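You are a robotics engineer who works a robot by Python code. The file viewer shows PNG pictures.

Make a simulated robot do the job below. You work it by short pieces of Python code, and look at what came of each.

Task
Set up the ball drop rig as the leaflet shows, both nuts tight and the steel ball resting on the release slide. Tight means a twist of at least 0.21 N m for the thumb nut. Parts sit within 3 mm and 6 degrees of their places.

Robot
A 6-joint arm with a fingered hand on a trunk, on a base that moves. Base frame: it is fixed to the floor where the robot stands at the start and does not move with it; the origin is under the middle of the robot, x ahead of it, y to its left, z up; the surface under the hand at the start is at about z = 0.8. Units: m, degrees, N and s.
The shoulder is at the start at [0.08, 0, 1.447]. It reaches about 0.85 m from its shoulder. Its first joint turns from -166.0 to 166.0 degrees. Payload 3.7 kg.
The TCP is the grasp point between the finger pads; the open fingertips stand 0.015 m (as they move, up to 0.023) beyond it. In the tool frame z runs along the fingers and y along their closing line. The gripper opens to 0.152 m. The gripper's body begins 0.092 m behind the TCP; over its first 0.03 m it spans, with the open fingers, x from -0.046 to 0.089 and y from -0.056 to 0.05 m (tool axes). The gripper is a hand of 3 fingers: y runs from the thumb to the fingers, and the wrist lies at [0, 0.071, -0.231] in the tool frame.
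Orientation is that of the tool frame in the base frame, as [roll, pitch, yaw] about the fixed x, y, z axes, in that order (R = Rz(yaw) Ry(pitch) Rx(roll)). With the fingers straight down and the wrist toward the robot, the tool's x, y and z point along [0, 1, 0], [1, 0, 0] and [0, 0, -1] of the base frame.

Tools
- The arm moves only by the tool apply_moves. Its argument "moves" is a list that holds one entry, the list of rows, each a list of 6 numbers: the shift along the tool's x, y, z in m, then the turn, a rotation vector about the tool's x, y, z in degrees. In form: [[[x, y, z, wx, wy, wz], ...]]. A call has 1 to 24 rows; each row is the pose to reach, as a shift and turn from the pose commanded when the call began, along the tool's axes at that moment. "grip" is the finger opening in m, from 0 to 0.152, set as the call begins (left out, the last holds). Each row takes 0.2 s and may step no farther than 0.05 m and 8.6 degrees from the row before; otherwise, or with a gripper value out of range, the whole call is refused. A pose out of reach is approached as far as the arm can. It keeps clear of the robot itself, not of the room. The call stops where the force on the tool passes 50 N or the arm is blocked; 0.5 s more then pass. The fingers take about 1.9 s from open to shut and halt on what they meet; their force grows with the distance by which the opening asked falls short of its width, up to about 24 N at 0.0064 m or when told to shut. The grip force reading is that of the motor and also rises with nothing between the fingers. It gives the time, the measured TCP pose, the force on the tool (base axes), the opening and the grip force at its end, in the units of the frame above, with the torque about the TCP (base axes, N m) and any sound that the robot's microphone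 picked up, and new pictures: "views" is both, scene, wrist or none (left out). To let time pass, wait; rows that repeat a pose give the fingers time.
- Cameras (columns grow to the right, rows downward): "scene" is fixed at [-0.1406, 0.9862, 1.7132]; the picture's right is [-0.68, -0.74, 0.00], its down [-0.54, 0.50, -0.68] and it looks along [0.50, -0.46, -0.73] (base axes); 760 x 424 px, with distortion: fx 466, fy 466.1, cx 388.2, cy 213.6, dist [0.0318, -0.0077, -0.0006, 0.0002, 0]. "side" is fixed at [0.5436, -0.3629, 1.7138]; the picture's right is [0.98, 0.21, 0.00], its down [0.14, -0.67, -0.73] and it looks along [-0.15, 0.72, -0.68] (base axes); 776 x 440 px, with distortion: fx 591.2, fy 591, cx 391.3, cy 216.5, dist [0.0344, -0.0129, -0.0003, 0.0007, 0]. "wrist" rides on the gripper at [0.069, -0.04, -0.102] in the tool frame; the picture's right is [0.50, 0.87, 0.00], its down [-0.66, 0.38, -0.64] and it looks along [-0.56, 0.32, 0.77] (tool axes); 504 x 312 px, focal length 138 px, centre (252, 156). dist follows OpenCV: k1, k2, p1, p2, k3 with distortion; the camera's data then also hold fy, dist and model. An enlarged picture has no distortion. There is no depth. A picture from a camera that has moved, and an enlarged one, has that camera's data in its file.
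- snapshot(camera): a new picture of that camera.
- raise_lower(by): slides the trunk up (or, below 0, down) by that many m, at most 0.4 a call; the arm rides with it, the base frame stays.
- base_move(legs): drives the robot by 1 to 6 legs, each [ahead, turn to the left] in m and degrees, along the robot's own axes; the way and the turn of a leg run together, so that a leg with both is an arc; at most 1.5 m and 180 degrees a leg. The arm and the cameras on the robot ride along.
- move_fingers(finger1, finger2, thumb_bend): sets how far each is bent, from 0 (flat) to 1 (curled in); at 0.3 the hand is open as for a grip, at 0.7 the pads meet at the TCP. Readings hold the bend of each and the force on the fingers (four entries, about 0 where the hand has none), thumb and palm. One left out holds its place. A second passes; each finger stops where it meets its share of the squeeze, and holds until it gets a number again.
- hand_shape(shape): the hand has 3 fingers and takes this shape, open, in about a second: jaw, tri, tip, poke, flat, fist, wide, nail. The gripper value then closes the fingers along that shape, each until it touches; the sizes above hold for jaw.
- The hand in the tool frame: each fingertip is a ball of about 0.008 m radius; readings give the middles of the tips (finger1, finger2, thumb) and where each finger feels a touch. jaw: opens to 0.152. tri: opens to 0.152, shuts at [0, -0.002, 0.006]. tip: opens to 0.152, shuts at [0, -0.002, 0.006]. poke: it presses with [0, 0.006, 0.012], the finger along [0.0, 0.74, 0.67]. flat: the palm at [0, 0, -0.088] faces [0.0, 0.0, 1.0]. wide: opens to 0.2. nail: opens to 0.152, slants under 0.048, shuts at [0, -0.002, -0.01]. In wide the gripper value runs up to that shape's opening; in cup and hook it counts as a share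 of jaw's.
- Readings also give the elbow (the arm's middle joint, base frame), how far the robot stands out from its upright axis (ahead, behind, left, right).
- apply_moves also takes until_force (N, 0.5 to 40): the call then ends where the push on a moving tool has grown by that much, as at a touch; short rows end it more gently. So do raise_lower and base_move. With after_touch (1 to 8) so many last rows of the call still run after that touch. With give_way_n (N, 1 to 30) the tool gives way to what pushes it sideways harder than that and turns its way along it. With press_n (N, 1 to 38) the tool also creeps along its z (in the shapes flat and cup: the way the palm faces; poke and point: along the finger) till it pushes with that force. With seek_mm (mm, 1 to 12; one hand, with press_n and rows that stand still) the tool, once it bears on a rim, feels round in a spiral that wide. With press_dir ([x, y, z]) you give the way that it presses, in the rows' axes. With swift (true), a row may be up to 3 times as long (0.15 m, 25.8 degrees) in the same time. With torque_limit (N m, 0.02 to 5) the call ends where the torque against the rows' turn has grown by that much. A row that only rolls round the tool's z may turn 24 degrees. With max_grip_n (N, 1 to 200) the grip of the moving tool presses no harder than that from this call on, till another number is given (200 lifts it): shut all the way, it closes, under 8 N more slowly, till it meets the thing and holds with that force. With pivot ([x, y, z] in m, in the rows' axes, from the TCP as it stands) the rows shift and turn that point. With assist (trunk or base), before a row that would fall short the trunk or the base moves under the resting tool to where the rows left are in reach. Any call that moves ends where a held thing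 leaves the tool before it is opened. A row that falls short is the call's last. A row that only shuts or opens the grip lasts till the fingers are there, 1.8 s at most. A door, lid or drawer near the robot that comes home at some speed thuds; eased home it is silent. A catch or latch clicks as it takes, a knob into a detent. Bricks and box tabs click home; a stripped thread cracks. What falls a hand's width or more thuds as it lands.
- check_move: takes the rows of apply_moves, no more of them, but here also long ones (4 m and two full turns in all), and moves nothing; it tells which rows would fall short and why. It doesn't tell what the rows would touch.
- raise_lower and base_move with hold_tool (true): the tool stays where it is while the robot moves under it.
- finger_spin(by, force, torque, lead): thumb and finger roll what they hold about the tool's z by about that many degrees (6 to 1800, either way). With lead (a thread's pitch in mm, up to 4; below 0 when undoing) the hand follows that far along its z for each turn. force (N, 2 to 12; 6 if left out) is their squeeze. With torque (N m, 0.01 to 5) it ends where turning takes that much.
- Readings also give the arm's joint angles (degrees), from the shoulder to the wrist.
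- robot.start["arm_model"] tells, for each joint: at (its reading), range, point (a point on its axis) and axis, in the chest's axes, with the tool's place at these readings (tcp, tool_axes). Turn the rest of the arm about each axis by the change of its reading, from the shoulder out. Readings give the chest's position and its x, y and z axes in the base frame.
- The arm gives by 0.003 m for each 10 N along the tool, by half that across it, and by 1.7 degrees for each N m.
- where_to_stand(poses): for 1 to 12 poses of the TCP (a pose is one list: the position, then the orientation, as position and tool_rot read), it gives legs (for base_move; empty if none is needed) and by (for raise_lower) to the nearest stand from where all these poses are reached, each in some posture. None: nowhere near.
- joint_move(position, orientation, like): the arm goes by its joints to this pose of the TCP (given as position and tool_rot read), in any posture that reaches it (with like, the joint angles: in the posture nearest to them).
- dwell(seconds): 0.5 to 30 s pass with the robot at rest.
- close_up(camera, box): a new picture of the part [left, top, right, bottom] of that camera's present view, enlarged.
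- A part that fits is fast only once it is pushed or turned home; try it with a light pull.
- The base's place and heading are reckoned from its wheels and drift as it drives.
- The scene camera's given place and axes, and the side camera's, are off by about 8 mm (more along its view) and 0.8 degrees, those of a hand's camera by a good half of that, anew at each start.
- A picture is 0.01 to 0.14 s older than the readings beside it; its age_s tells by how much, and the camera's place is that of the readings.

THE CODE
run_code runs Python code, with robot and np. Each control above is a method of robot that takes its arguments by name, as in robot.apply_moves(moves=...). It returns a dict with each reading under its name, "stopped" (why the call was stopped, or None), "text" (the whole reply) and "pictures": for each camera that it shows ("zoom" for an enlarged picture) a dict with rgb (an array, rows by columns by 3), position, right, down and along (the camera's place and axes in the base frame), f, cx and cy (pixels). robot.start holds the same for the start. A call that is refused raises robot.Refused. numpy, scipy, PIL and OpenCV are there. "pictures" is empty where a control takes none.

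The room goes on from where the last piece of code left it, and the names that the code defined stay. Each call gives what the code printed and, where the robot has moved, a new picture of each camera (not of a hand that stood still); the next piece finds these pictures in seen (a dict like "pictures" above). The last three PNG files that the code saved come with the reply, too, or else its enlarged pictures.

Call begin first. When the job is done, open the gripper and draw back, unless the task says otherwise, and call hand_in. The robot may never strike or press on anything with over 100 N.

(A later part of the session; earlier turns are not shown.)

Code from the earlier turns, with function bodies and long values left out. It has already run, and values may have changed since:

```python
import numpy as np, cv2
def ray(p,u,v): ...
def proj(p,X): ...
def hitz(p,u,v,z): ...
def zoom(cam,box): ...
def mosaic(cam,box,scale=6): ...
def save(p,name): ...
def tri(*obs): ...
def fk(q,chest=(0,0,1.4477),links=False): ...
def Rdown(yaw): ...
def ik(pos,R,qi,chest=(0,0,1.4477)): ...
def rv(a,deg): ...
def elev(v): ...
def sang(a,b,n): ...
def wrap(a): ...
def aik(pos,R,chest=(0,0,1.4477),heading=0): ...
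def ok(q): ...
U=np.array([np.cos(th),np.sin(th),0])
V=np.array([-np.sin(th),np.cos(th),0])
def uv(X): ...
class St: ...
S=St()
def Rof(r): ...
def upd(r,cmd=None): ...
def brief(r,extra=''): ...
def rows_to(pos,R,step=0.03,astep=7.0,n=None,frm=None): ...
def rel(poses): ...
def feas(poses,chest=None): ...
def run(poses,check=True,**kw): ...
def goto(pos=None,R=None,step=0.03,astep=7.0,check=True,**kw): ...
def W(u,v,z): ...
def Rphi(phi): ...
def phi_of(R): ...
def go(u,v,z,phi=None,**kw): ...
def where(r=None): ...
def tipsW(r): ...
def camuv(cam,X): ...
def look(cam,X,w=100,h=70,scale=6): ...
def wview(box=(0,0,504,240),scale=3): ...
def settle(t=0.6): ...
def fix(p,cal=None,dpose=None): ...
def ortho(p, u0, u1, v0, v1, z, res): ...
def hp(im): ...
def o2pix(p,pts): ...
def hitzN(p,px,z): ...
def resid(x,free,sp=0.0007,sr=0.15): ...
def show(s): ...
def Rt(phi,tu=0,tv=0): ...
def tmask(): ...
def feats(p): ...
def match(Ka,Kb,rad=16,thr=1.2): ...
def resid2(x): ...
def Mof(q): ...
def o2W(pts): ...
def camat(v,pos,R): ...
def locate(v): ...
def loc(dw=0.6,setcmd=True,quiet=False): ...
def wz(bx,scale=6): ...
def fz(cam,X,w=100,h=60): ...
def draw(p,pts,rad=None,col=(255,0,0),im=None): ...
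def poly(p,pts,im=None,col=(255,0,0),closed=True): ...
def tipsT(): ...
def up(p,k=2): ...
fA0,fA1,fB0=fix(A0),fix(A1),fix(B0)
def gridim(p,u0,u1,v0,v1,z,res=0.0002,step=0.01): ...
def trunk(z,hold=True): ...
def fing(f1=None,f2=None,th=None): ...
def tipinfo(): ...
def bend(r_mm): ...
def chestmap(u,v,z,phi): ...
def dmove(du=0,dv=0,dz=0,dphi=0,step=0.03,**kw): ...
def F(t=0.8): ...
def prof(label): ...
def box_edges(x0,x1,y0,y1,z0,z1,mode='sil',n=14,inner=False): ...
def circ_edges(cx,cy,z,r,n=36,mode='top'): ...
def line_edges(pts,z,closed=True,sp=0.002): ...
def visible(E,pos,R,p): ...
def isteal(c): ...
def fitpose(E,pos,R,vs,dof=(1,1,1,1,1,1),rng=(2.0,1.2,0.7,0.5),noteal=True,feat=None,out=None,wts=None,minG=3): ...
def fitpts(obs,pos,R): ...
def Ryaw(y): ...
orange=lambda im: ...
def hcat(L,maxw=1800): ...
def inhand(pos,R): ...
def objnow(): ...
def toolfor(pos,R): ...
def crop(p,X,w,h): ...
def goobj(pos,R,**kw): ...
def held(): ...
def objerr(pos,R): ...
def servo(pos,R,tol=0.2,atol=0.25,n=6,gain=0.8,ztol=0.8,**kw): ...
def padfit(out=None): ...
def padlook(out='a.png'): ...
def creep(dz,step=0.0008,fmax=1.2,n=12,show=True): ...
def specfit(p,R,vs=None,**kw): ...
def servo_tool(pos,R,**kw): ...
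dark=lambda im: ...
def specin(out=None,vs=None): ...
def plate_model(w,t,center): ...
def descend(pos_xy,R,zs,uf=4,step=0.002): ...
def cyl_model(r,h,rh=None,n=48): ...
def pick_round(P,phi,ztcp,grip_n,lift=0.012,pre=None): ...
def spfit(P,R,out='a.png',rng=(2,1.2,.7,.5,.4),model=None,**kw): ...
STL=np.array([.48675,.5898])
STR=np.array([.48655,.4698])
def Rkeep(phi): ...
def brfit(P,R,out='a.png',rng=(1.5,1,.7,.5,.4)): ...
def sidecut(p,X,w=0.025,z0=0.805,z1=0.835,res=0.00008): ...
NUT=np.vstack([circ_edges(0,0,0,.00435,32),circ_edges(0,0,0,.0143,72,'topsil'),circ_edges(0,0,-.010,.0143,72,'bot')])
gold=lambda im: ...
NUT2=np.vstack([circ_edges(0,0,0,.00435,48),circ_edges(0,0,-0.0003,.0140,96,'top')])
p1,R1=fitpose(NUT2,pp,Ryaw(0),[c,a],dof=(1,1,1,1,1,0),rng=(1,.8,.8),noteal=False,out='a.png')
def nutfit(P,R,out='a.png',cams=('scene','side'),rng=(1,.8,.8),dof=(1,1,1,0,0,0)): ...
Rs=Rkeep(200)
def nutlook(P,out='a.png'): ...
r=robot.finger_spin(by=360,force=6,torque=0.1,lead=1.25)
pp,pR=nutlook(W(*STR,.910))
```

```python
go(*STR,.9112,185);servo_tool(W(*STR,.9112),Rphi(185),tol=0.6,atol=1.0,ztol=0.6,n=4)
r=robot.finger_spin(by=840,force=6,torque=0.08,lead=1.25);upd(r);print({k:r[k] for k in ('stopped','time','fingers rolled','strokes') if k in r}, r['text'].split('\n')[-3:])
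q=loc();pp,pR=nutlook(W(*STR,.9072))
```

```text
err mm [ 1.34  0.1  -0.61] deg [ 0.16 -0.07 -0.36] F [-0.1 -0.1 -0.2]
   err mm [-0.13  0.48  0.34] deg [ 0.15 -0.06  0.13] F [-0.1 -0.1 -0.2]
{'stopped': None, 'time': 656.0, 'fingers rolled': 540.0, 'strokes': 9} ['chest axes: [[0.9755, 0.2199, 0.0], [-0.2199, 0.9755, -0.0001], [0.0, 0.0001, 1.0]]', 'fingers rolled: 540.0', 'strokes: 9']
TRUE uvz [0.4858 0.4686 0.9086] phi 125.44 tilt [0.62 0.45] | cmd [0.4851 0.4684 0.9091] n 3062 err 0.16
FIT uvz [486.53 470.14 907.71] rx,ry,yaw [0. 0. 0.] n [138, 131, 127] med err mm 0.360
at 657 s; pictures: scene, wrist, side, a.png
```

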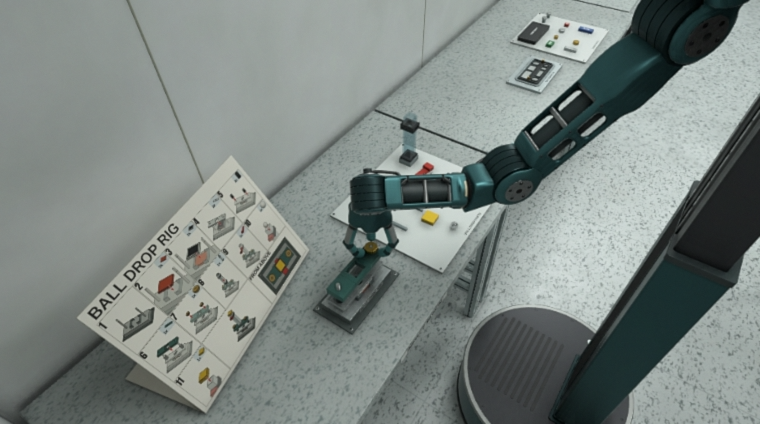

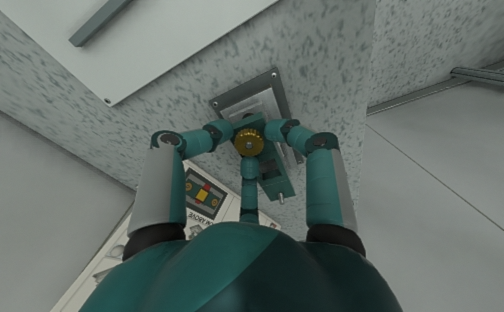

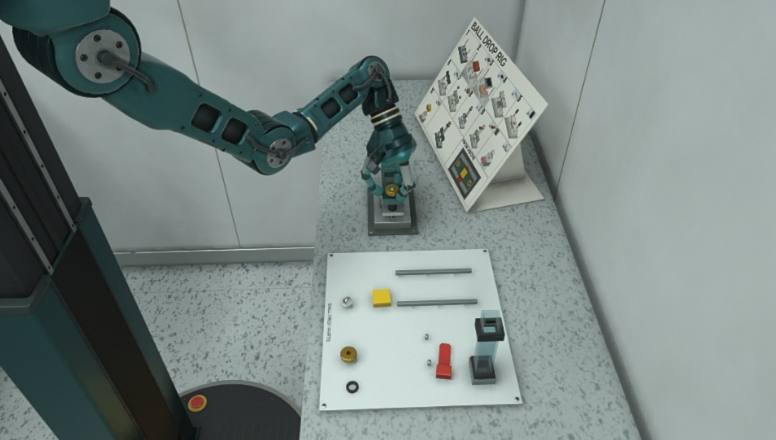

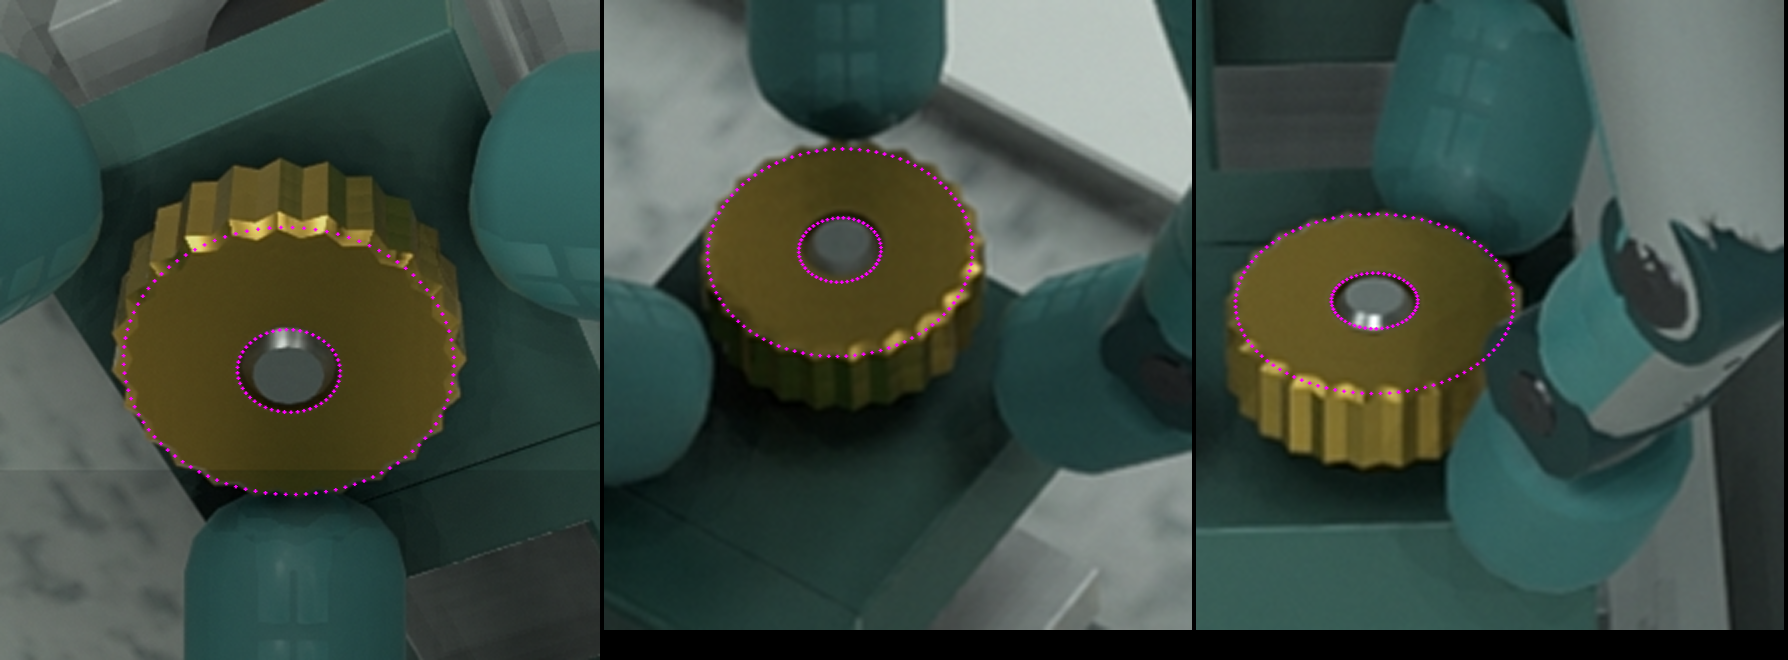

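```python
def spin(xy,z,phi,by,torque,force=6,lead=1.25):
    go(*xy,z,phi);servo_tool(W(*xy,z),Rphi(phi),tol=0.6,atol=1.0,ztol=0.6,n=4)
    r=robot.finger_spin(by=by,force=force,torque=torque,lead=lead);upd(r);print({k:r[k] for k in ('stopped','time','fingers rolled','strokes','sound') if k in r}, r['text'].split('\n')[-2:]);return r
spin(STR,.909,185,300,0.08);q=loc();pp,pR=nutlook(W(*STR,.9072),'b.png')
dmove(dz=0.04,step=0.01);go(0.44,0.30,0.945,150,grip=0.05);go(0.3943,0.12,0.89,130);go(0.3943,0.12,0.846,130);q=loc()
X=W(.3943,.12,.825);c=wz([215,95,290,165],6)
pp,pR=fitpose(NUT,X,Ryaw(0),[c,up(crop(fA0,X,150,150),3),up(crop(fB0,X,150,150),3)],dof=(1,1,1,0,0,0),rng=(1,.7,.7))
pick_round(pp,130,0.8250,8);q=loc()
p1,R1=nutfit(pp+[0,0,.012],Ryaw(0),rng=(3,2,1.2,.8,.8),dof=(1,1,1,0,0,0))
p2,R2=nutfit(p1,R1,out=None,dof=(1,1,1,1,1,0))
```

```text
err mm [0.89 0.99 0.5 ] deg [-0.24  0.03 -0.28] F [ 0.  -0.3 -0.1]
   err mm [ 0.4  -0.05 -0.05] deg [0.17 0.   0.06] F [ 0.4  0.1 -0.1]
{'stopped': None, 'time': 697.1, 'fingers rolled': 300.0, 'strokes': 5} ['fingers rolled: 300.0', 'strokes: 5']
TRUE uvz [0.4866 0.4689 0.9068] phi 125.19 tilt [0.22 0.25] | cmd [0.4876 0.4696 0.9065] n 3172 err 0.17
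FIT uvz [486.03 469.77 907.36] rx,ry,yaw [0. 0. 0.] n [132, 119, 131] med err mm 0.295
TRUE uvz [0.3921 0.1212 0.8452] phi 129.57 tilt [0.22 0.18] | cmd [0.3943 0.12   0.846 ] n 629 err 0.11
FIT uvz [394.15 120.08 825.05] rx,ry,yaw [0. 0. 0.] n [97, 104, 104] med err mm 0.188
   err mm [ 0.75 -0.72  8.18] deg [-0.06  0.19  0.1 ] F [0.4 0.2 0.2]
   err mm [ 0.84 -0.58  0.3 ] deg [-0.03  0.19  0.14] F [ 0.1 -0.3  0.1]
   err mm [0.24 0.78 0.34] deg [ 0.21 -0.22  0.05] F [ 0.2  0.1 -0.3]
   err mm [ 0.25  0.17 -0.77] deg [ 0.25 -0.23  0.15] F [-0.2 -0.1 -0.3]
  tips [[18.2, 10.3, 5.9], [-17.0, 9.8, 5.8], [-0.6, -21.4, 6.1]] bend [0.64, 0.64, 0.62] ff [6.6, 6.3, 0.1, 0.0, 6.0, 0.0] gf 8.5 op 0.0273 [('touch', [[0.0118, 0.0079, 0.0058], [-0.013, 0.0055, 0.0055], [0.001, -0.0159, 0.006]])]
None
  tips [[16.7, 10.3, 6.7], [-17.0, 9.8, 5.8], [-0.6, -21.4, 6.1]] bend [0.64, 0.64, 0.62] ff [7.0, 6.5, 0.0, 0.0, 6.4, 0.0] gf 7.9 op 0.027 [('touch', [[0.0116, 0.0077, 0.0069], [-0.0131, 0.0058, 0.0061], [0.0008, -0.016, 0.0058]])]
TRUE uvz [0.3935 0.121  0.8362] phi 130.12 tilt [-0.17 -0.06] | cmd [0.3944 0.1202 0.8362] n 509 err 0.11
FIT uvz [394.02 120.74 838.02] rx,ry,yaw [0. 0. 0.] n [130, 141, 109] med err mm 0.225
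FIT uvz [394.11 120.59 837.98] rx,ry,yaw [1.15 0.89 0.01] n [126, 138, 116] med err mm 0.221
at 714 s; pictures: scene, wrist, side, b.png, a.png
```

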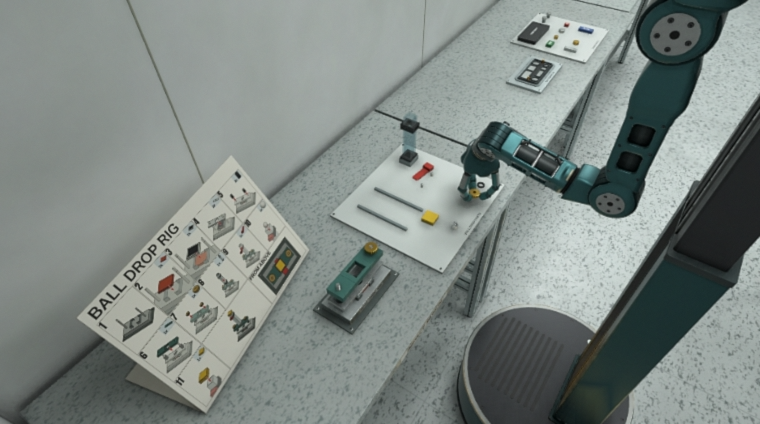

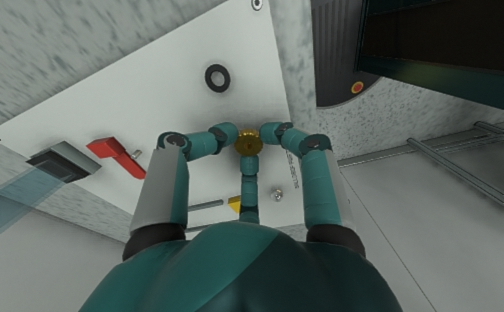

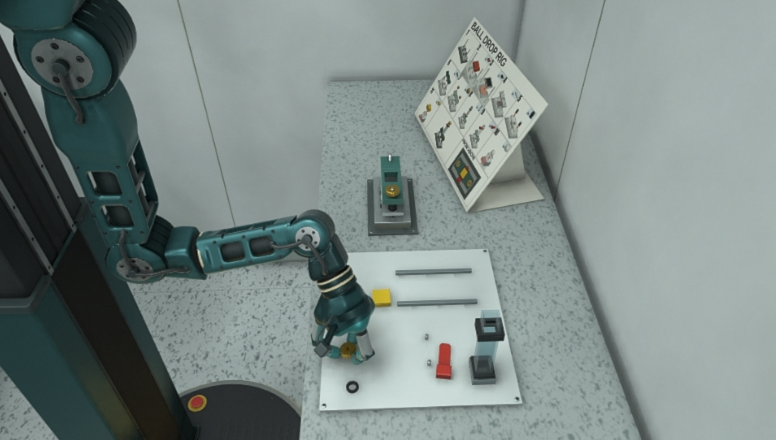

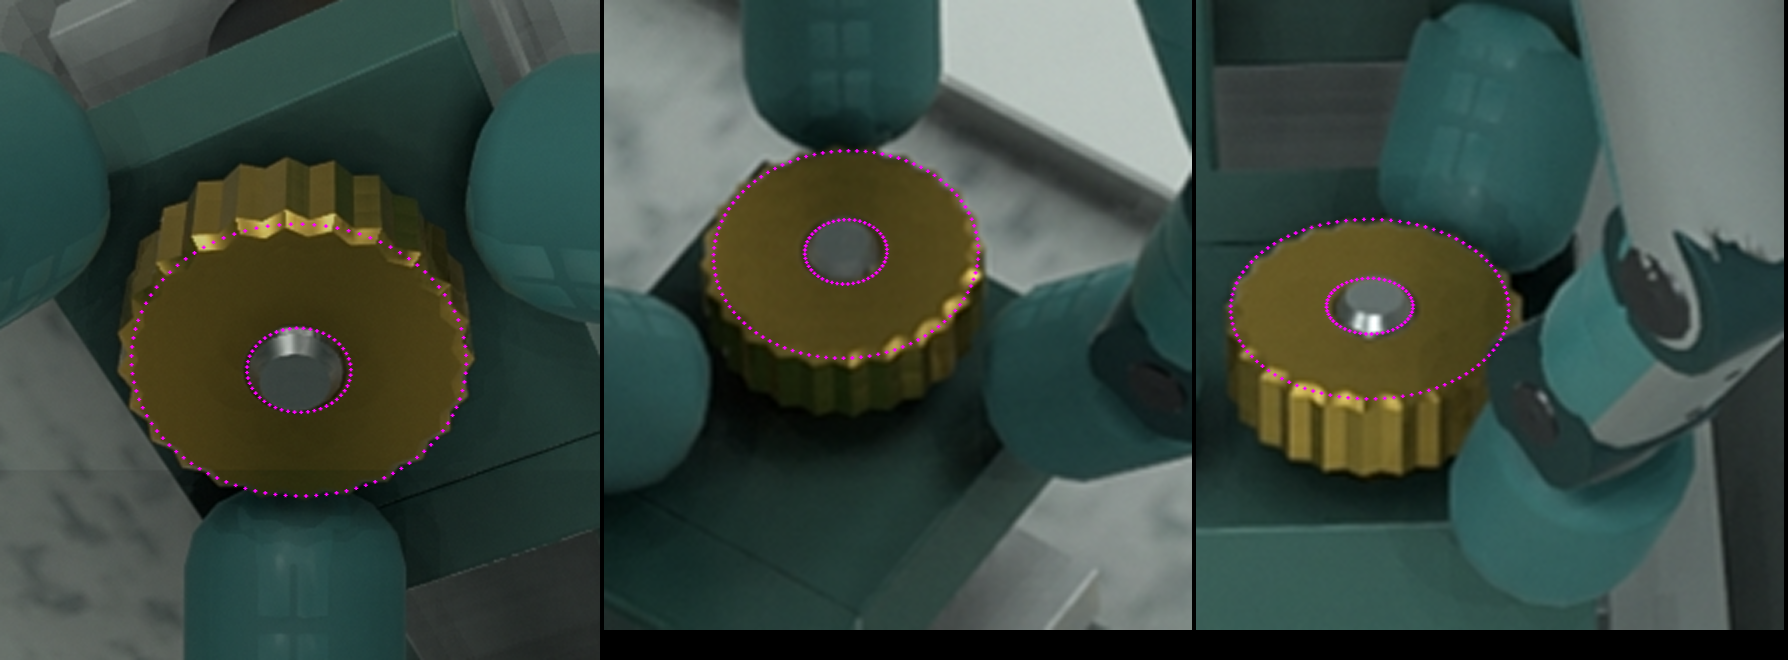

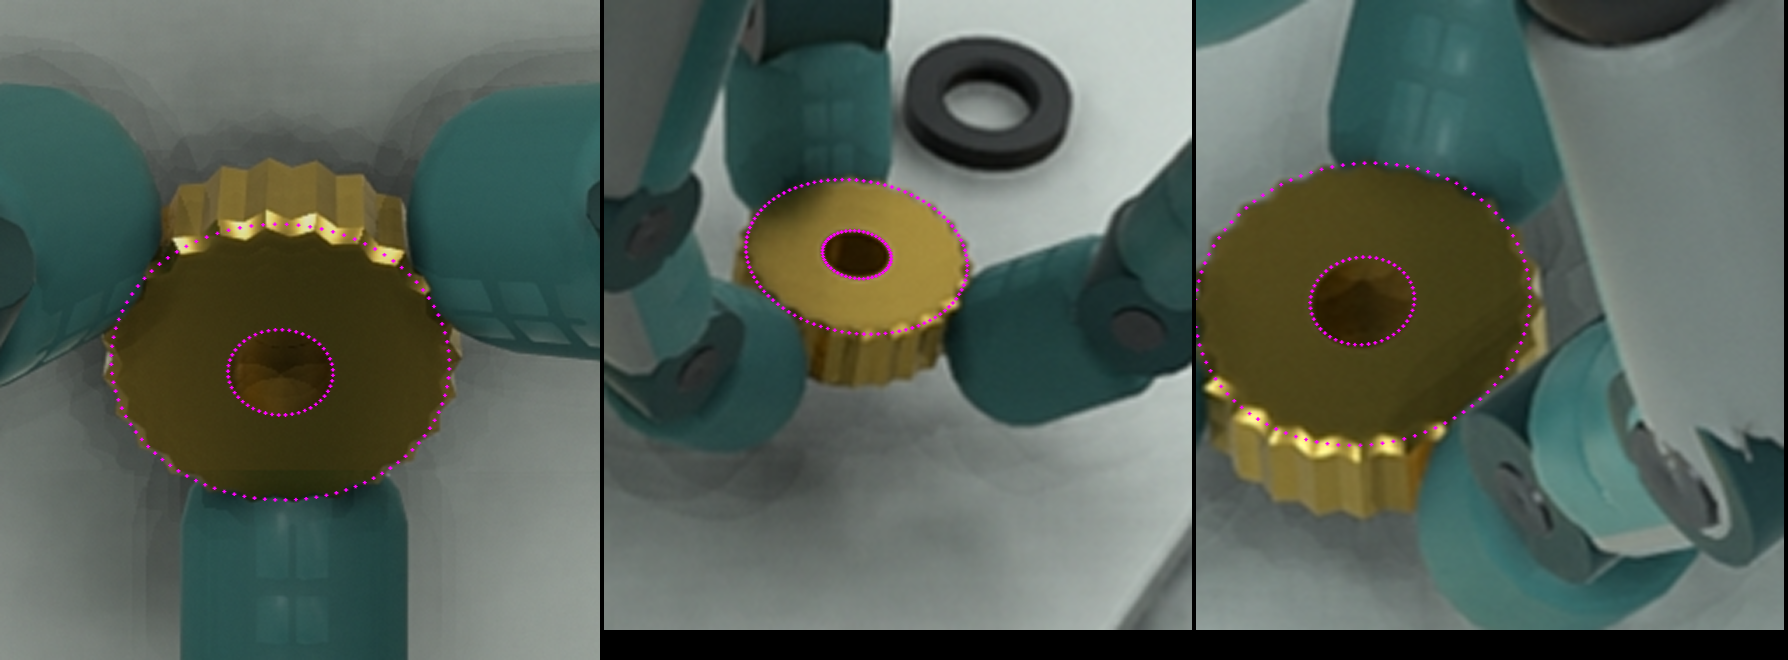

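```python
inhand(p1,R1)
print([chestmap(*STL,.906,p) for p in (150,155,160,215,220)])
goobj(W(.41,.16,.90),Rkeep(140),step=0.02);goobj(W(.45,.36,.95),Rkeep(180),step=0.02);goobj(W(*STL,.95),Rkeep(215),step=0.02);goobj(W(*STL,.932),Rkeep(215));q=loc();tipinfo()
pp,pR=nutfit(*objnow(),out=None);print(uv(objnow()[0])*1000)
if np.linalg.norm(pp-objnow()[0])<0.001: inhand(pp,pR)
Rs=Rkeep(215)
servo(W(*STL,.925),Rs,tol=0.35,atol=0.6,ztol=1,n=8)
for k in range(12):
    dmove(dz=-0.0013,step=0.0007);loc(0.6,quiet=True,setcmd=False);f=uv(np.array(S.last['mean force']));P=uv(objnow()[0]);print((P*1000).round(1),f.round(1),S.last['finger forces'])
    if f[2]>0.8 or P[2]<0.9113: break
pp,pR=nutfit(*objnow())
```

```text
[(np.float64(1.2), np.float64(1.38)), (np.float64(1.2), np.float64(1.39)), (np.float64(1.2), np.float64(1.41)), (np.float64(1.2), np.float64(1.48)), (np.float64(1.26), np.float64(1.48))]
TRUE uvz [0.4879 0.5884 0.9302] phi 214.80 tilt [ 0.27 -0.21] | cmd [0.4864 0.5893 0.9302] n 1850 err 0.17
  tips [[16.7, 10.3, 6.7], [-17.0, 9.8, 5.8], [-0.6, -21.4, 6.1]] bend [0.64, 0.64, 0.62] ff [7.0, 6.8, 0.1, 0.0, 6.5, 0.0] gf 8.0 op 0.0268 [('touch', [[0.0117, 0.0079, 0.006], [-0.0131, 0.006, 0.006], [0.001, -0.0161, 0.0068]])]
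FIT uvz [488.22 589.03 931.76] rx,ry,yaw [-0.23  0.01 84.68] n [135, 104, 58] med err mm 0.176
[488.2169 588.9349 931.9625]
   err mm [ 1.51 -0.77  6.84] deg [-0.03 -0.22 -0.19] F [ 0.1 -0.  -0.3]
   err mm [ 0.45  1.13 -0.26] deg [-0.02 -0.22 -0.19] F [ 0.1  0.1 -0.4]
   err mm [ 0.05 -0.3   0.38] deg [-0.32  0.2   0.31] F [-0.2 -0.3 -0.5]
[486.9 589.7 924.1] [-0.3  0.  -0.6] [6.5, 6.2, 0.0, 0.0, 6.5, 0.0]
[486.8 588.8 922.4] [ 0.1 -0.1 -0.4] [6.7, 6.0, 0.0, 0.0, 6.9, 0.0]
[486.9 588.9 922. ] [-0.  -0.2 -0.6] [6.5, 6.1, 0.0, 0.0, 6.6, 0.0]
[486.9 589.1 920.4] [ 0.3  0.2 -1.2] [6.5, 6.4, 0.1, 0.0, 6.7, 0.1]
[486.3 588.9 919. ] [ 0.8  0.5 -0.7] [6.7, 6.6, 0.0, 0.1, 7.2, 0.0]
[486.4 589.  917.2] [-0.4 -0.2 -0.8] [6.8, 6.5, 0.1, 0.1, 6.8, 0.0]
[486.4 589.2 916.6] [-0.1  0.2 -0.4] [6.7, 6.6, 0.0, 0.1, 6.9, 0.1]
[486.2 589.2 914.4] [ 0.   0.1 -0.5] [6.8, 6.7, 0.1, 0.1, 6.8, 0.1]
[486.3 589.4 913.2] [ 0.1  0.1 -0.6] [6.8, 6.8, 0.1, 0.1, 7.0, 0.1]
[486.3 589.4 913.1] [ 0.1 -0.1 -0.3] [6.7, 7.0, 0.0, 0.1, 7.0, 0.0]
[486.4 589.5 911.3] [2.4 0.9 0.4] [6.3, 6.2, 0.0, 0.1, 7.5, 0.1]
[486.3 589.4 910.9] [2.4 1.1 2. ] [6.3, 6.2, 0.0, 0.1, 7.8, 0.1]
FIT uvz [486.64 589.5  911.39] rx,ry,yaw [ 0.09  0.25 85.21] n [132, 103, 50] med err mm 0.161
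at 743 s; pictures: scene, wrist, side, a.png
```

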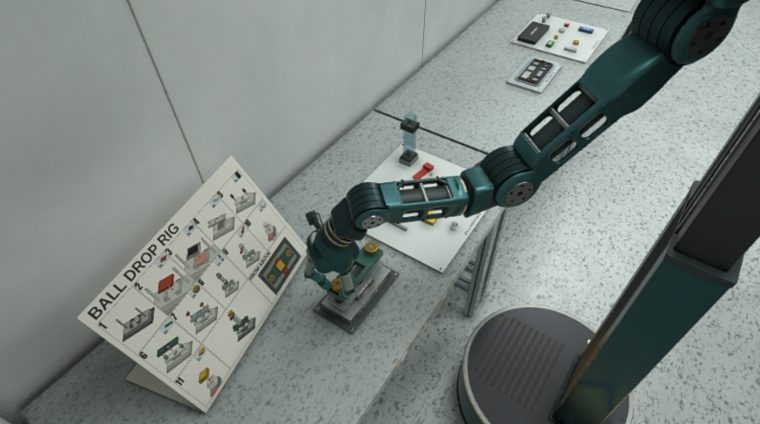

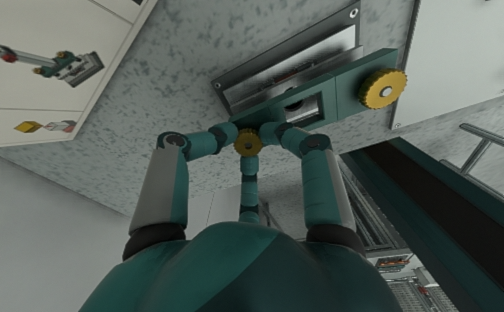

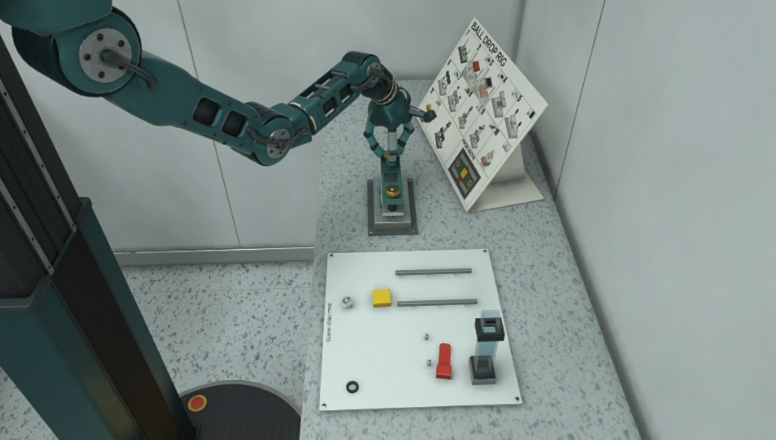

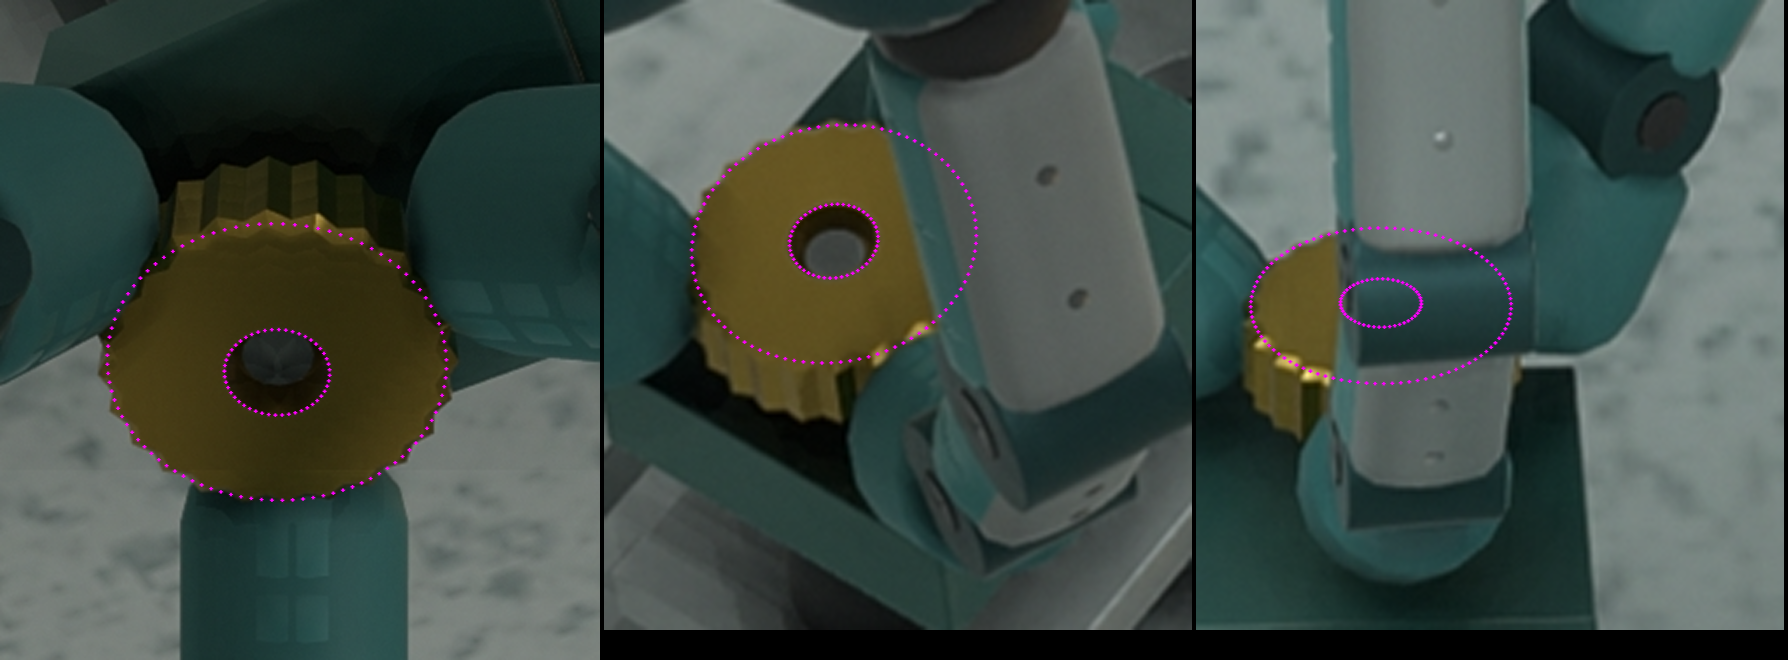

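```python
goto(grip=0.040,max_grip_n=200);settle(0.5);dmove(dz=0.035,step=0.01);trunk(1.365);loc()
STL=np.array([.4867,.5896]);STR=np.array([.4865,.4697])
go(*STL,.925,212);loc()
spin(STL,.9122,212,540,0.08);q=loc();pp,pR=nutlook(W(*STL,.9095),None)
spin(STL,.9103,212,540,0.08);q=loc();pp,pR=nutlook(W(*STL,.9076))
```

```text
t 748.0 uvz [0.4865 0.5882 0.9437] phi 215.30 tilt [-0.01 -0.5 ] F [ 0.2  0.9 -1. ] T [0.02, 0.0, 0.01] op 0.0409 gf 0.1 stop None
chest [-0.0132, 0.1755, 1.3657]
TRUE uvz [0.4865 0.5878 0.9434] phi 215.32 tilt [-0.12 -0.44] | cmd [0.4865 0.5882 0.9437] n 2223 err 0.16
TRUE uvz [0.4851 0.5899 0.9256] phi 211.74 tilt [-0.05  0.19] | cmd [0.4867 0.5896 0.925 ] n 2015 err 0.17
   err mm [ 0.96 -0.36 -0.08] deg [0.18 0.05 0.25] F [ 0.  -0.   0.1]
   err mm [ 0.46 -0.38 -0.21] deg [-0.09 -0.15 -0.11] F [ 0.1 -0.2 -0.2]
{'stopped': None, 'time': 816.8, 'fingers rolled': 330.0, 'strokes': 10} ['fingers rolled: 330.0', 'strokes: 10']
TRUE uvz [0.4871 0.5888 0.9087] phi 160.86 tilt [-0.05 -0.08] | cmd [0.4884 0.5884 0.9081] n 2302 err 0.16
FIT uvz [486.68 589.45 910.17] rx,ry,yaw [0. 0. 0.] n [135, 120, 121] med err mm 0.244
   err mm [0.05 0.78 0.3 ] deg [-0.19  0.02 -0.04] F [ 0.1 -0.2  0.2]
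   err mm [-0.23 -0.37  0.13] deg [-0.2   0.03 -0.04] F [-0.   0.1  0.1]
{'stopped': None, 'time': 884.8, 'fingers rolled': 171.0, 'strokes': 8} ['fingers rolled: 171.0', 'strokes: 8']
TRUE uvz [0.4874 0.5892 0.9069] phi 162.39 tilt [-0.25 -0.11] | cmd [0.4875 0.5899 0.9075] n 2197 err 0.15
FIT uvz [486.67 589.46 909.45] rx,ry,yaw [0. 0. 0.] n [132, 111, 124] med err mm 0.260
at 885 s; pictures: scene, wrist, side, a.png
```

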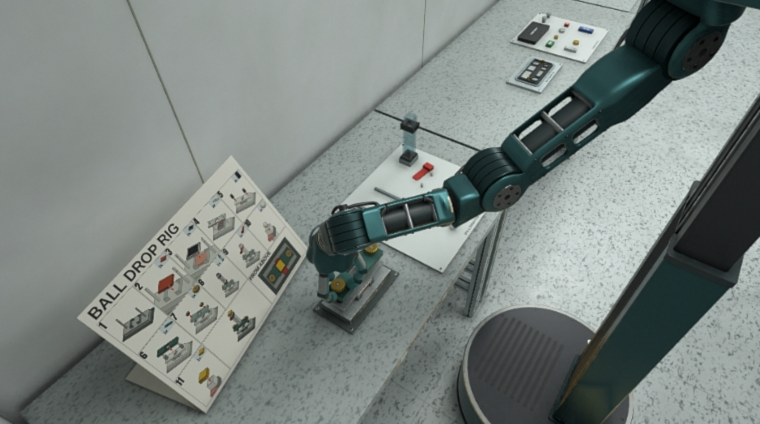

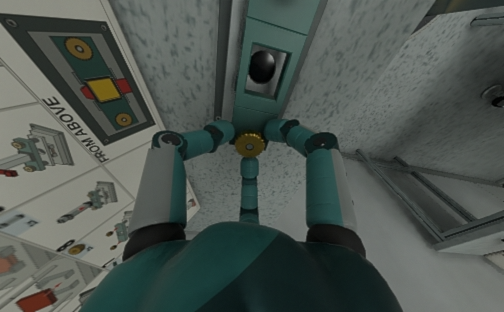

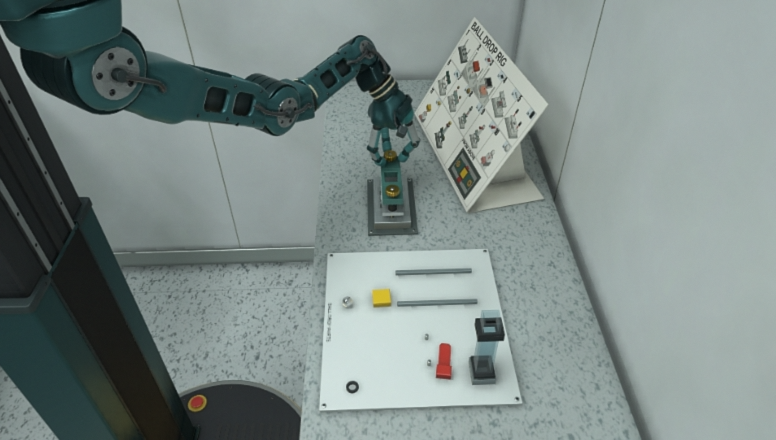

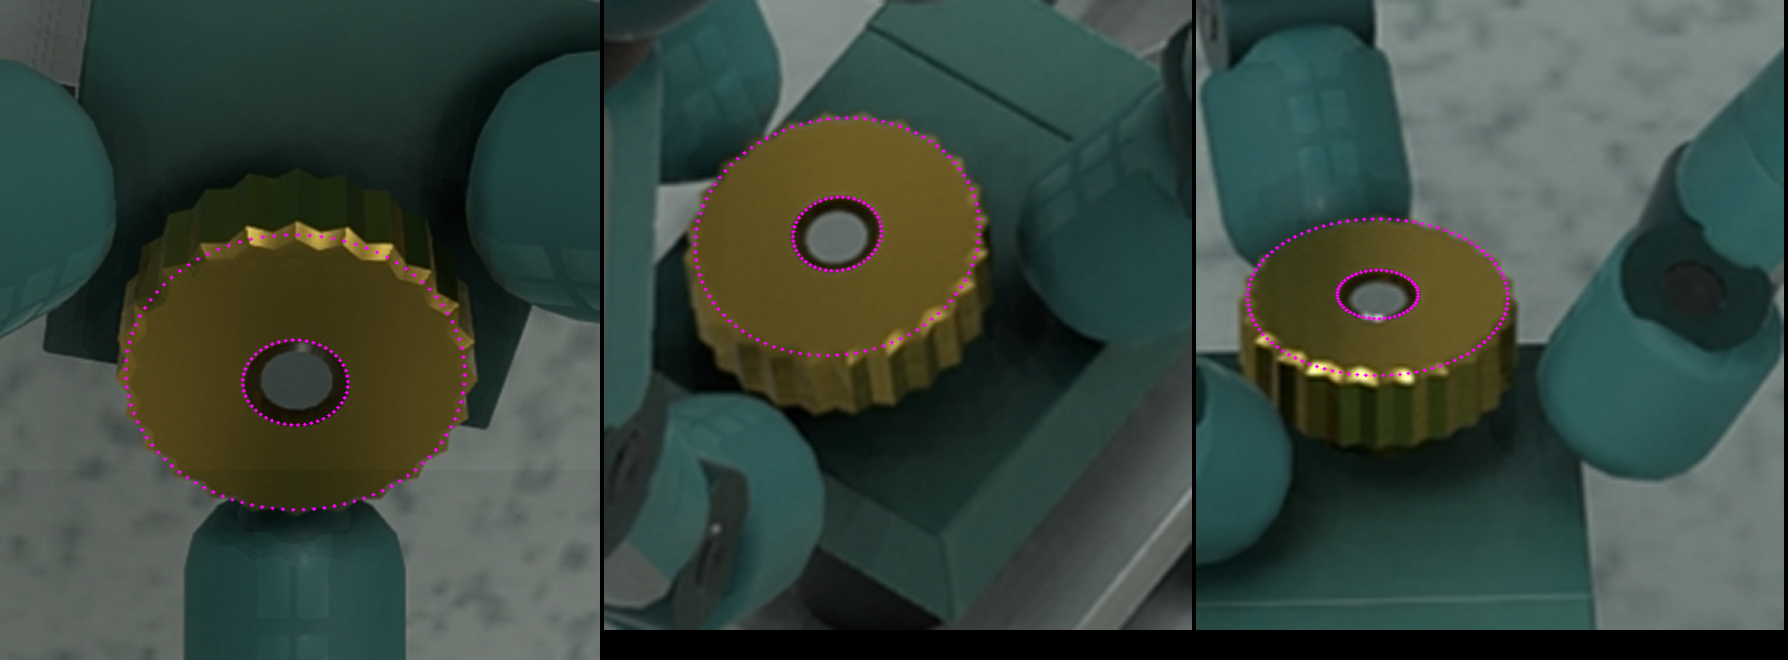

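```python
def Tz(n=5):
    ts=[];fs=[]
    for k in range(n):
        r=settle(0.5);ts.append(r['wrist_torque']);fs.append(r['mean force'])
    return uv(np.mean(ts,0)),uv(np.mean(fs,0))
def stroke(xy,z,p0_,p1_,gripn=8,tl=0.12,astep=8,fixpos=True,nT=1):
    go(*xy,z,p0_,astep=8)
    if fixpos:
        loc(0.5,quiet=True);go(*xy,z,p0_)
    goto(grip=0.0,max_grip_n=gripn);settle(0.6);ff=S.last['finger forces']
    r=go(*xy,z-abs(p1_-p0_)/360*0.00125,p1_,astep=astep,torque_limit=tl);st=r['stopped'];T,Fm=Tz(nT)
    ph=phi_of(Rof(S.last));print('stroke to %.1f (%.1f deg)'%(ph,p0_-ph),'T',T.round(3),'F',Fm.round(1),'ff',ff,S.last['finger forces'],st,r.get('sound'))
    goto(grip=0.037);return p0_-ph,st
z=0.9103;tot=0
for k in range(9):
    d,st=stroke(STL,z,215,150);tot+=d;z=max(0.9075,0.9103-tot/360*0.00125)
    if st: break
q=loc();pp,pR=nutlook(W(*STL,.90945-tot/360*.00125));print(tot)
```

```text
stroke to 150.1 (64.9 deg) T [-0.053 -0.007  0.05 ] F [-0.1 -0.7  0. ] ff [6.0, 4.5, 0.0, 0.1, 5.5, 0.0] [5.9, 4.0, 0.1, 0.0, 5.0, 0.1] None None
stroke to 149.9 (65.1 deg) T [0.002 0.01  0.02 ] F [ 1.6  3.2 -0. ] ff [4.3, 5.1, 0.1, 0.1, 6.9, 0.1] [6.1, 8.4, 0.1, 0.0, 8.3, 0.1] None None
stroke to 150.3 (64.7 deg) T [-0.007  0.012  0.   ] F [0.1 0.2 0.7] ff [4.9, 4.5, 0.0, 0.1, 4.8, 0.0] [5.1, 4.6, 0.1, 0.0, 4.9, 0.0] None None
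stroke to 149.8 (65.2 deg) T [0.032 0.002 0.05 ] F [-1.   2.3 -0.3] ff [7.0, 6.5, 0.0, 0.0, 6.1, 0.0] [6.6, 7.2, 0.0, 0.0, 5.6, 0.0] None None
stroke to 150.0 (65.0 deg) T [0.007 0.029 0.04 ] F [0.2 0.3 1.1] ff [5.4, 5.1, 0.1, 0.1, 5.2, 0.0] [5.5, 5.0, 0.0, 0.1, 5.2, 0.0] None None
stroke to 150.0 (65.0 deg) T [-0.012 -0.007  0.01 ] F [-0.4 -0.1  0.2] ff [5.1, 4.8, 0.0, 0.0, 4.7, 0.0] [5.2, 4.9, 0.0, 0.1, 4.8, 0.0] None None
stroke to 150.0 (65.0 deg) T [ 0.002 -0.032  0.01 ] F [ 1.9  1.  -0.2] ff [7.9, 6.4, 0.0, 0.0, 7.6, 0.0] [6.5, 7.3, 0.1, 0.1, 7.6, 0.0] None None
stroke to 150.3 (64.7 deg) T [ 0.007 -0.053  0.09 ] F [ 2.5  1.2 -0. ] ff [6.6, 7.4, 0.1, 0.1, 8.6, 0.0] [5.9, 7.1, 0.0, 0.1, 7.2, 0.1] None None
stroke to 149.8 (65.2 deg) T [-0.003 -0.051  0.04 ] F [1.4 0.5 0.1] ff [4.6, 5.5, 0.0, 0.1, 6.2, 0.1] [4.6, 6.1, 0.0, 0.1, 6.2, 0.0] None None
TRUE uvz [0.486  0.5886 0.9086] phi 149.78 tilt [-0.06 -0.11] | cmd [0.4867 0.5896 0.9083] n 2071 err 0.17
FIT uvz [486.3  589.39 907.6 ] rx,ry,yaw [0. 0. 0.] n [136, 123, 117] med err mm 0.309
584.7963347753422
at 966 s; pictures: scene, wrist, side, a.png
```

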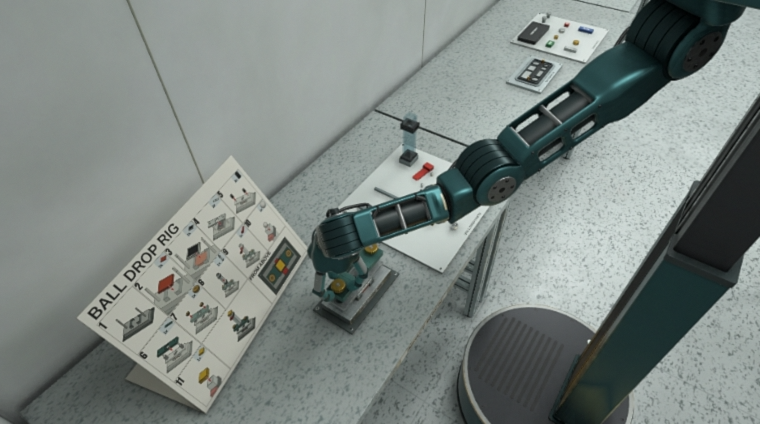

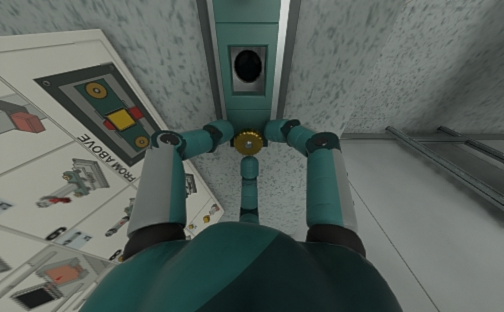

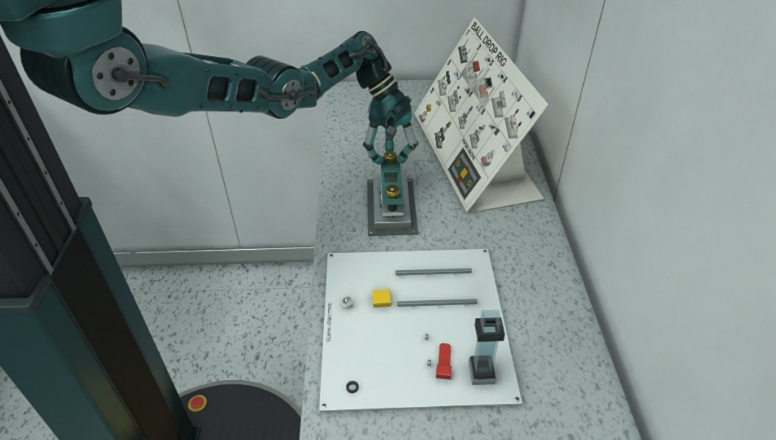

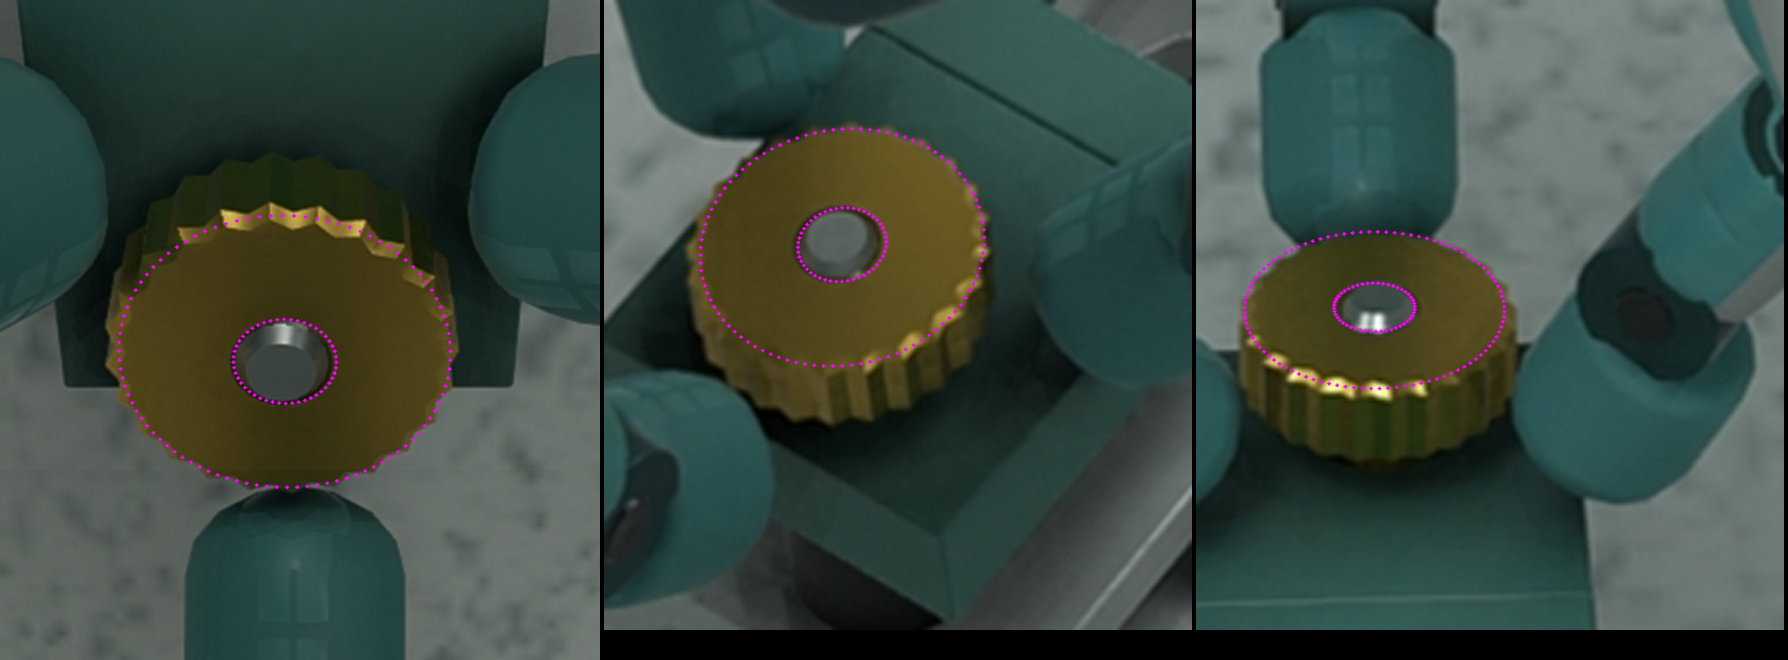

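```python
totL=tot+501
for k in range(5):
    d,st=stroke(STL,0.9076,215,150,gripn=10,tl=0.10,astep=4,nT=3);totL+=d
    if st: break
q=loc();pp,pR=nutlook(W(*STL,.9067));print(totL)
```

```text
stroke to 150.2 (64.8 deg) T [0.026 0.007 0.03 ] F [0.  2.9 0.2] ff [7.8, 7.8, 0.1, 0.1, 8.6, 0.1] [7.5, 8.6, 0.0, 0.0, 6.9, 0.0] None None
stroke to 150.2 (64.8 deg) T [ 0.011 -0.023  0.037] F [ 1.5  2.  -0.2] ff [7.0, 7.9, 0.1, 0.1, 9.7, 0.1] [7.4, 9.0, 0.0, 0.1, 9.1, 0.0] None None
stroke to 150.2 (64.8 deg) T [ 0.008 -0.009  0.023] F [-0.6  1.7 -0.3] ff [8.3, 8.4, 0.1, 0.1, 9.9, 0.0] [7.5, 7.6, 0.0, 0.1, 7.1, 0.0] None None
stroke to 150.1 (64.9 deg) T [0.012 0.007 0.033] F [-2.2  1.1 -1.9] ff [6.2, 6.7, 0.0, 0.1, 6.6, 0.0] [8.8, 8.7, 0.1, 0.0, 7.2, 0.0] None None
stroke to 150.0 (65.0 deg) T [ 0.018 -0.011  0.05 ] F [2.2 1.2 0.5] ff [6.9, 5.6, 0.0, 0.0, 7.0, 0.0] [7.3, 8.5, 0.0, 0.1, 8.4, 0.0] None None
TRUE uvz [0.4864 0.5888 0.9075] phi 150.15 tilt [-0.07  0.11] | cmd [0.4867 0.5896 0.9074] n 2126 err 0.15
FIT uvz [486.59 589.18 906.67] rx,ry,yaw [0. 0. 0.] n [128, 112, 115] med err mm 0.324
1410.0984291949003
at 1028 s; pictures: scene, wrist, side, a.png
```

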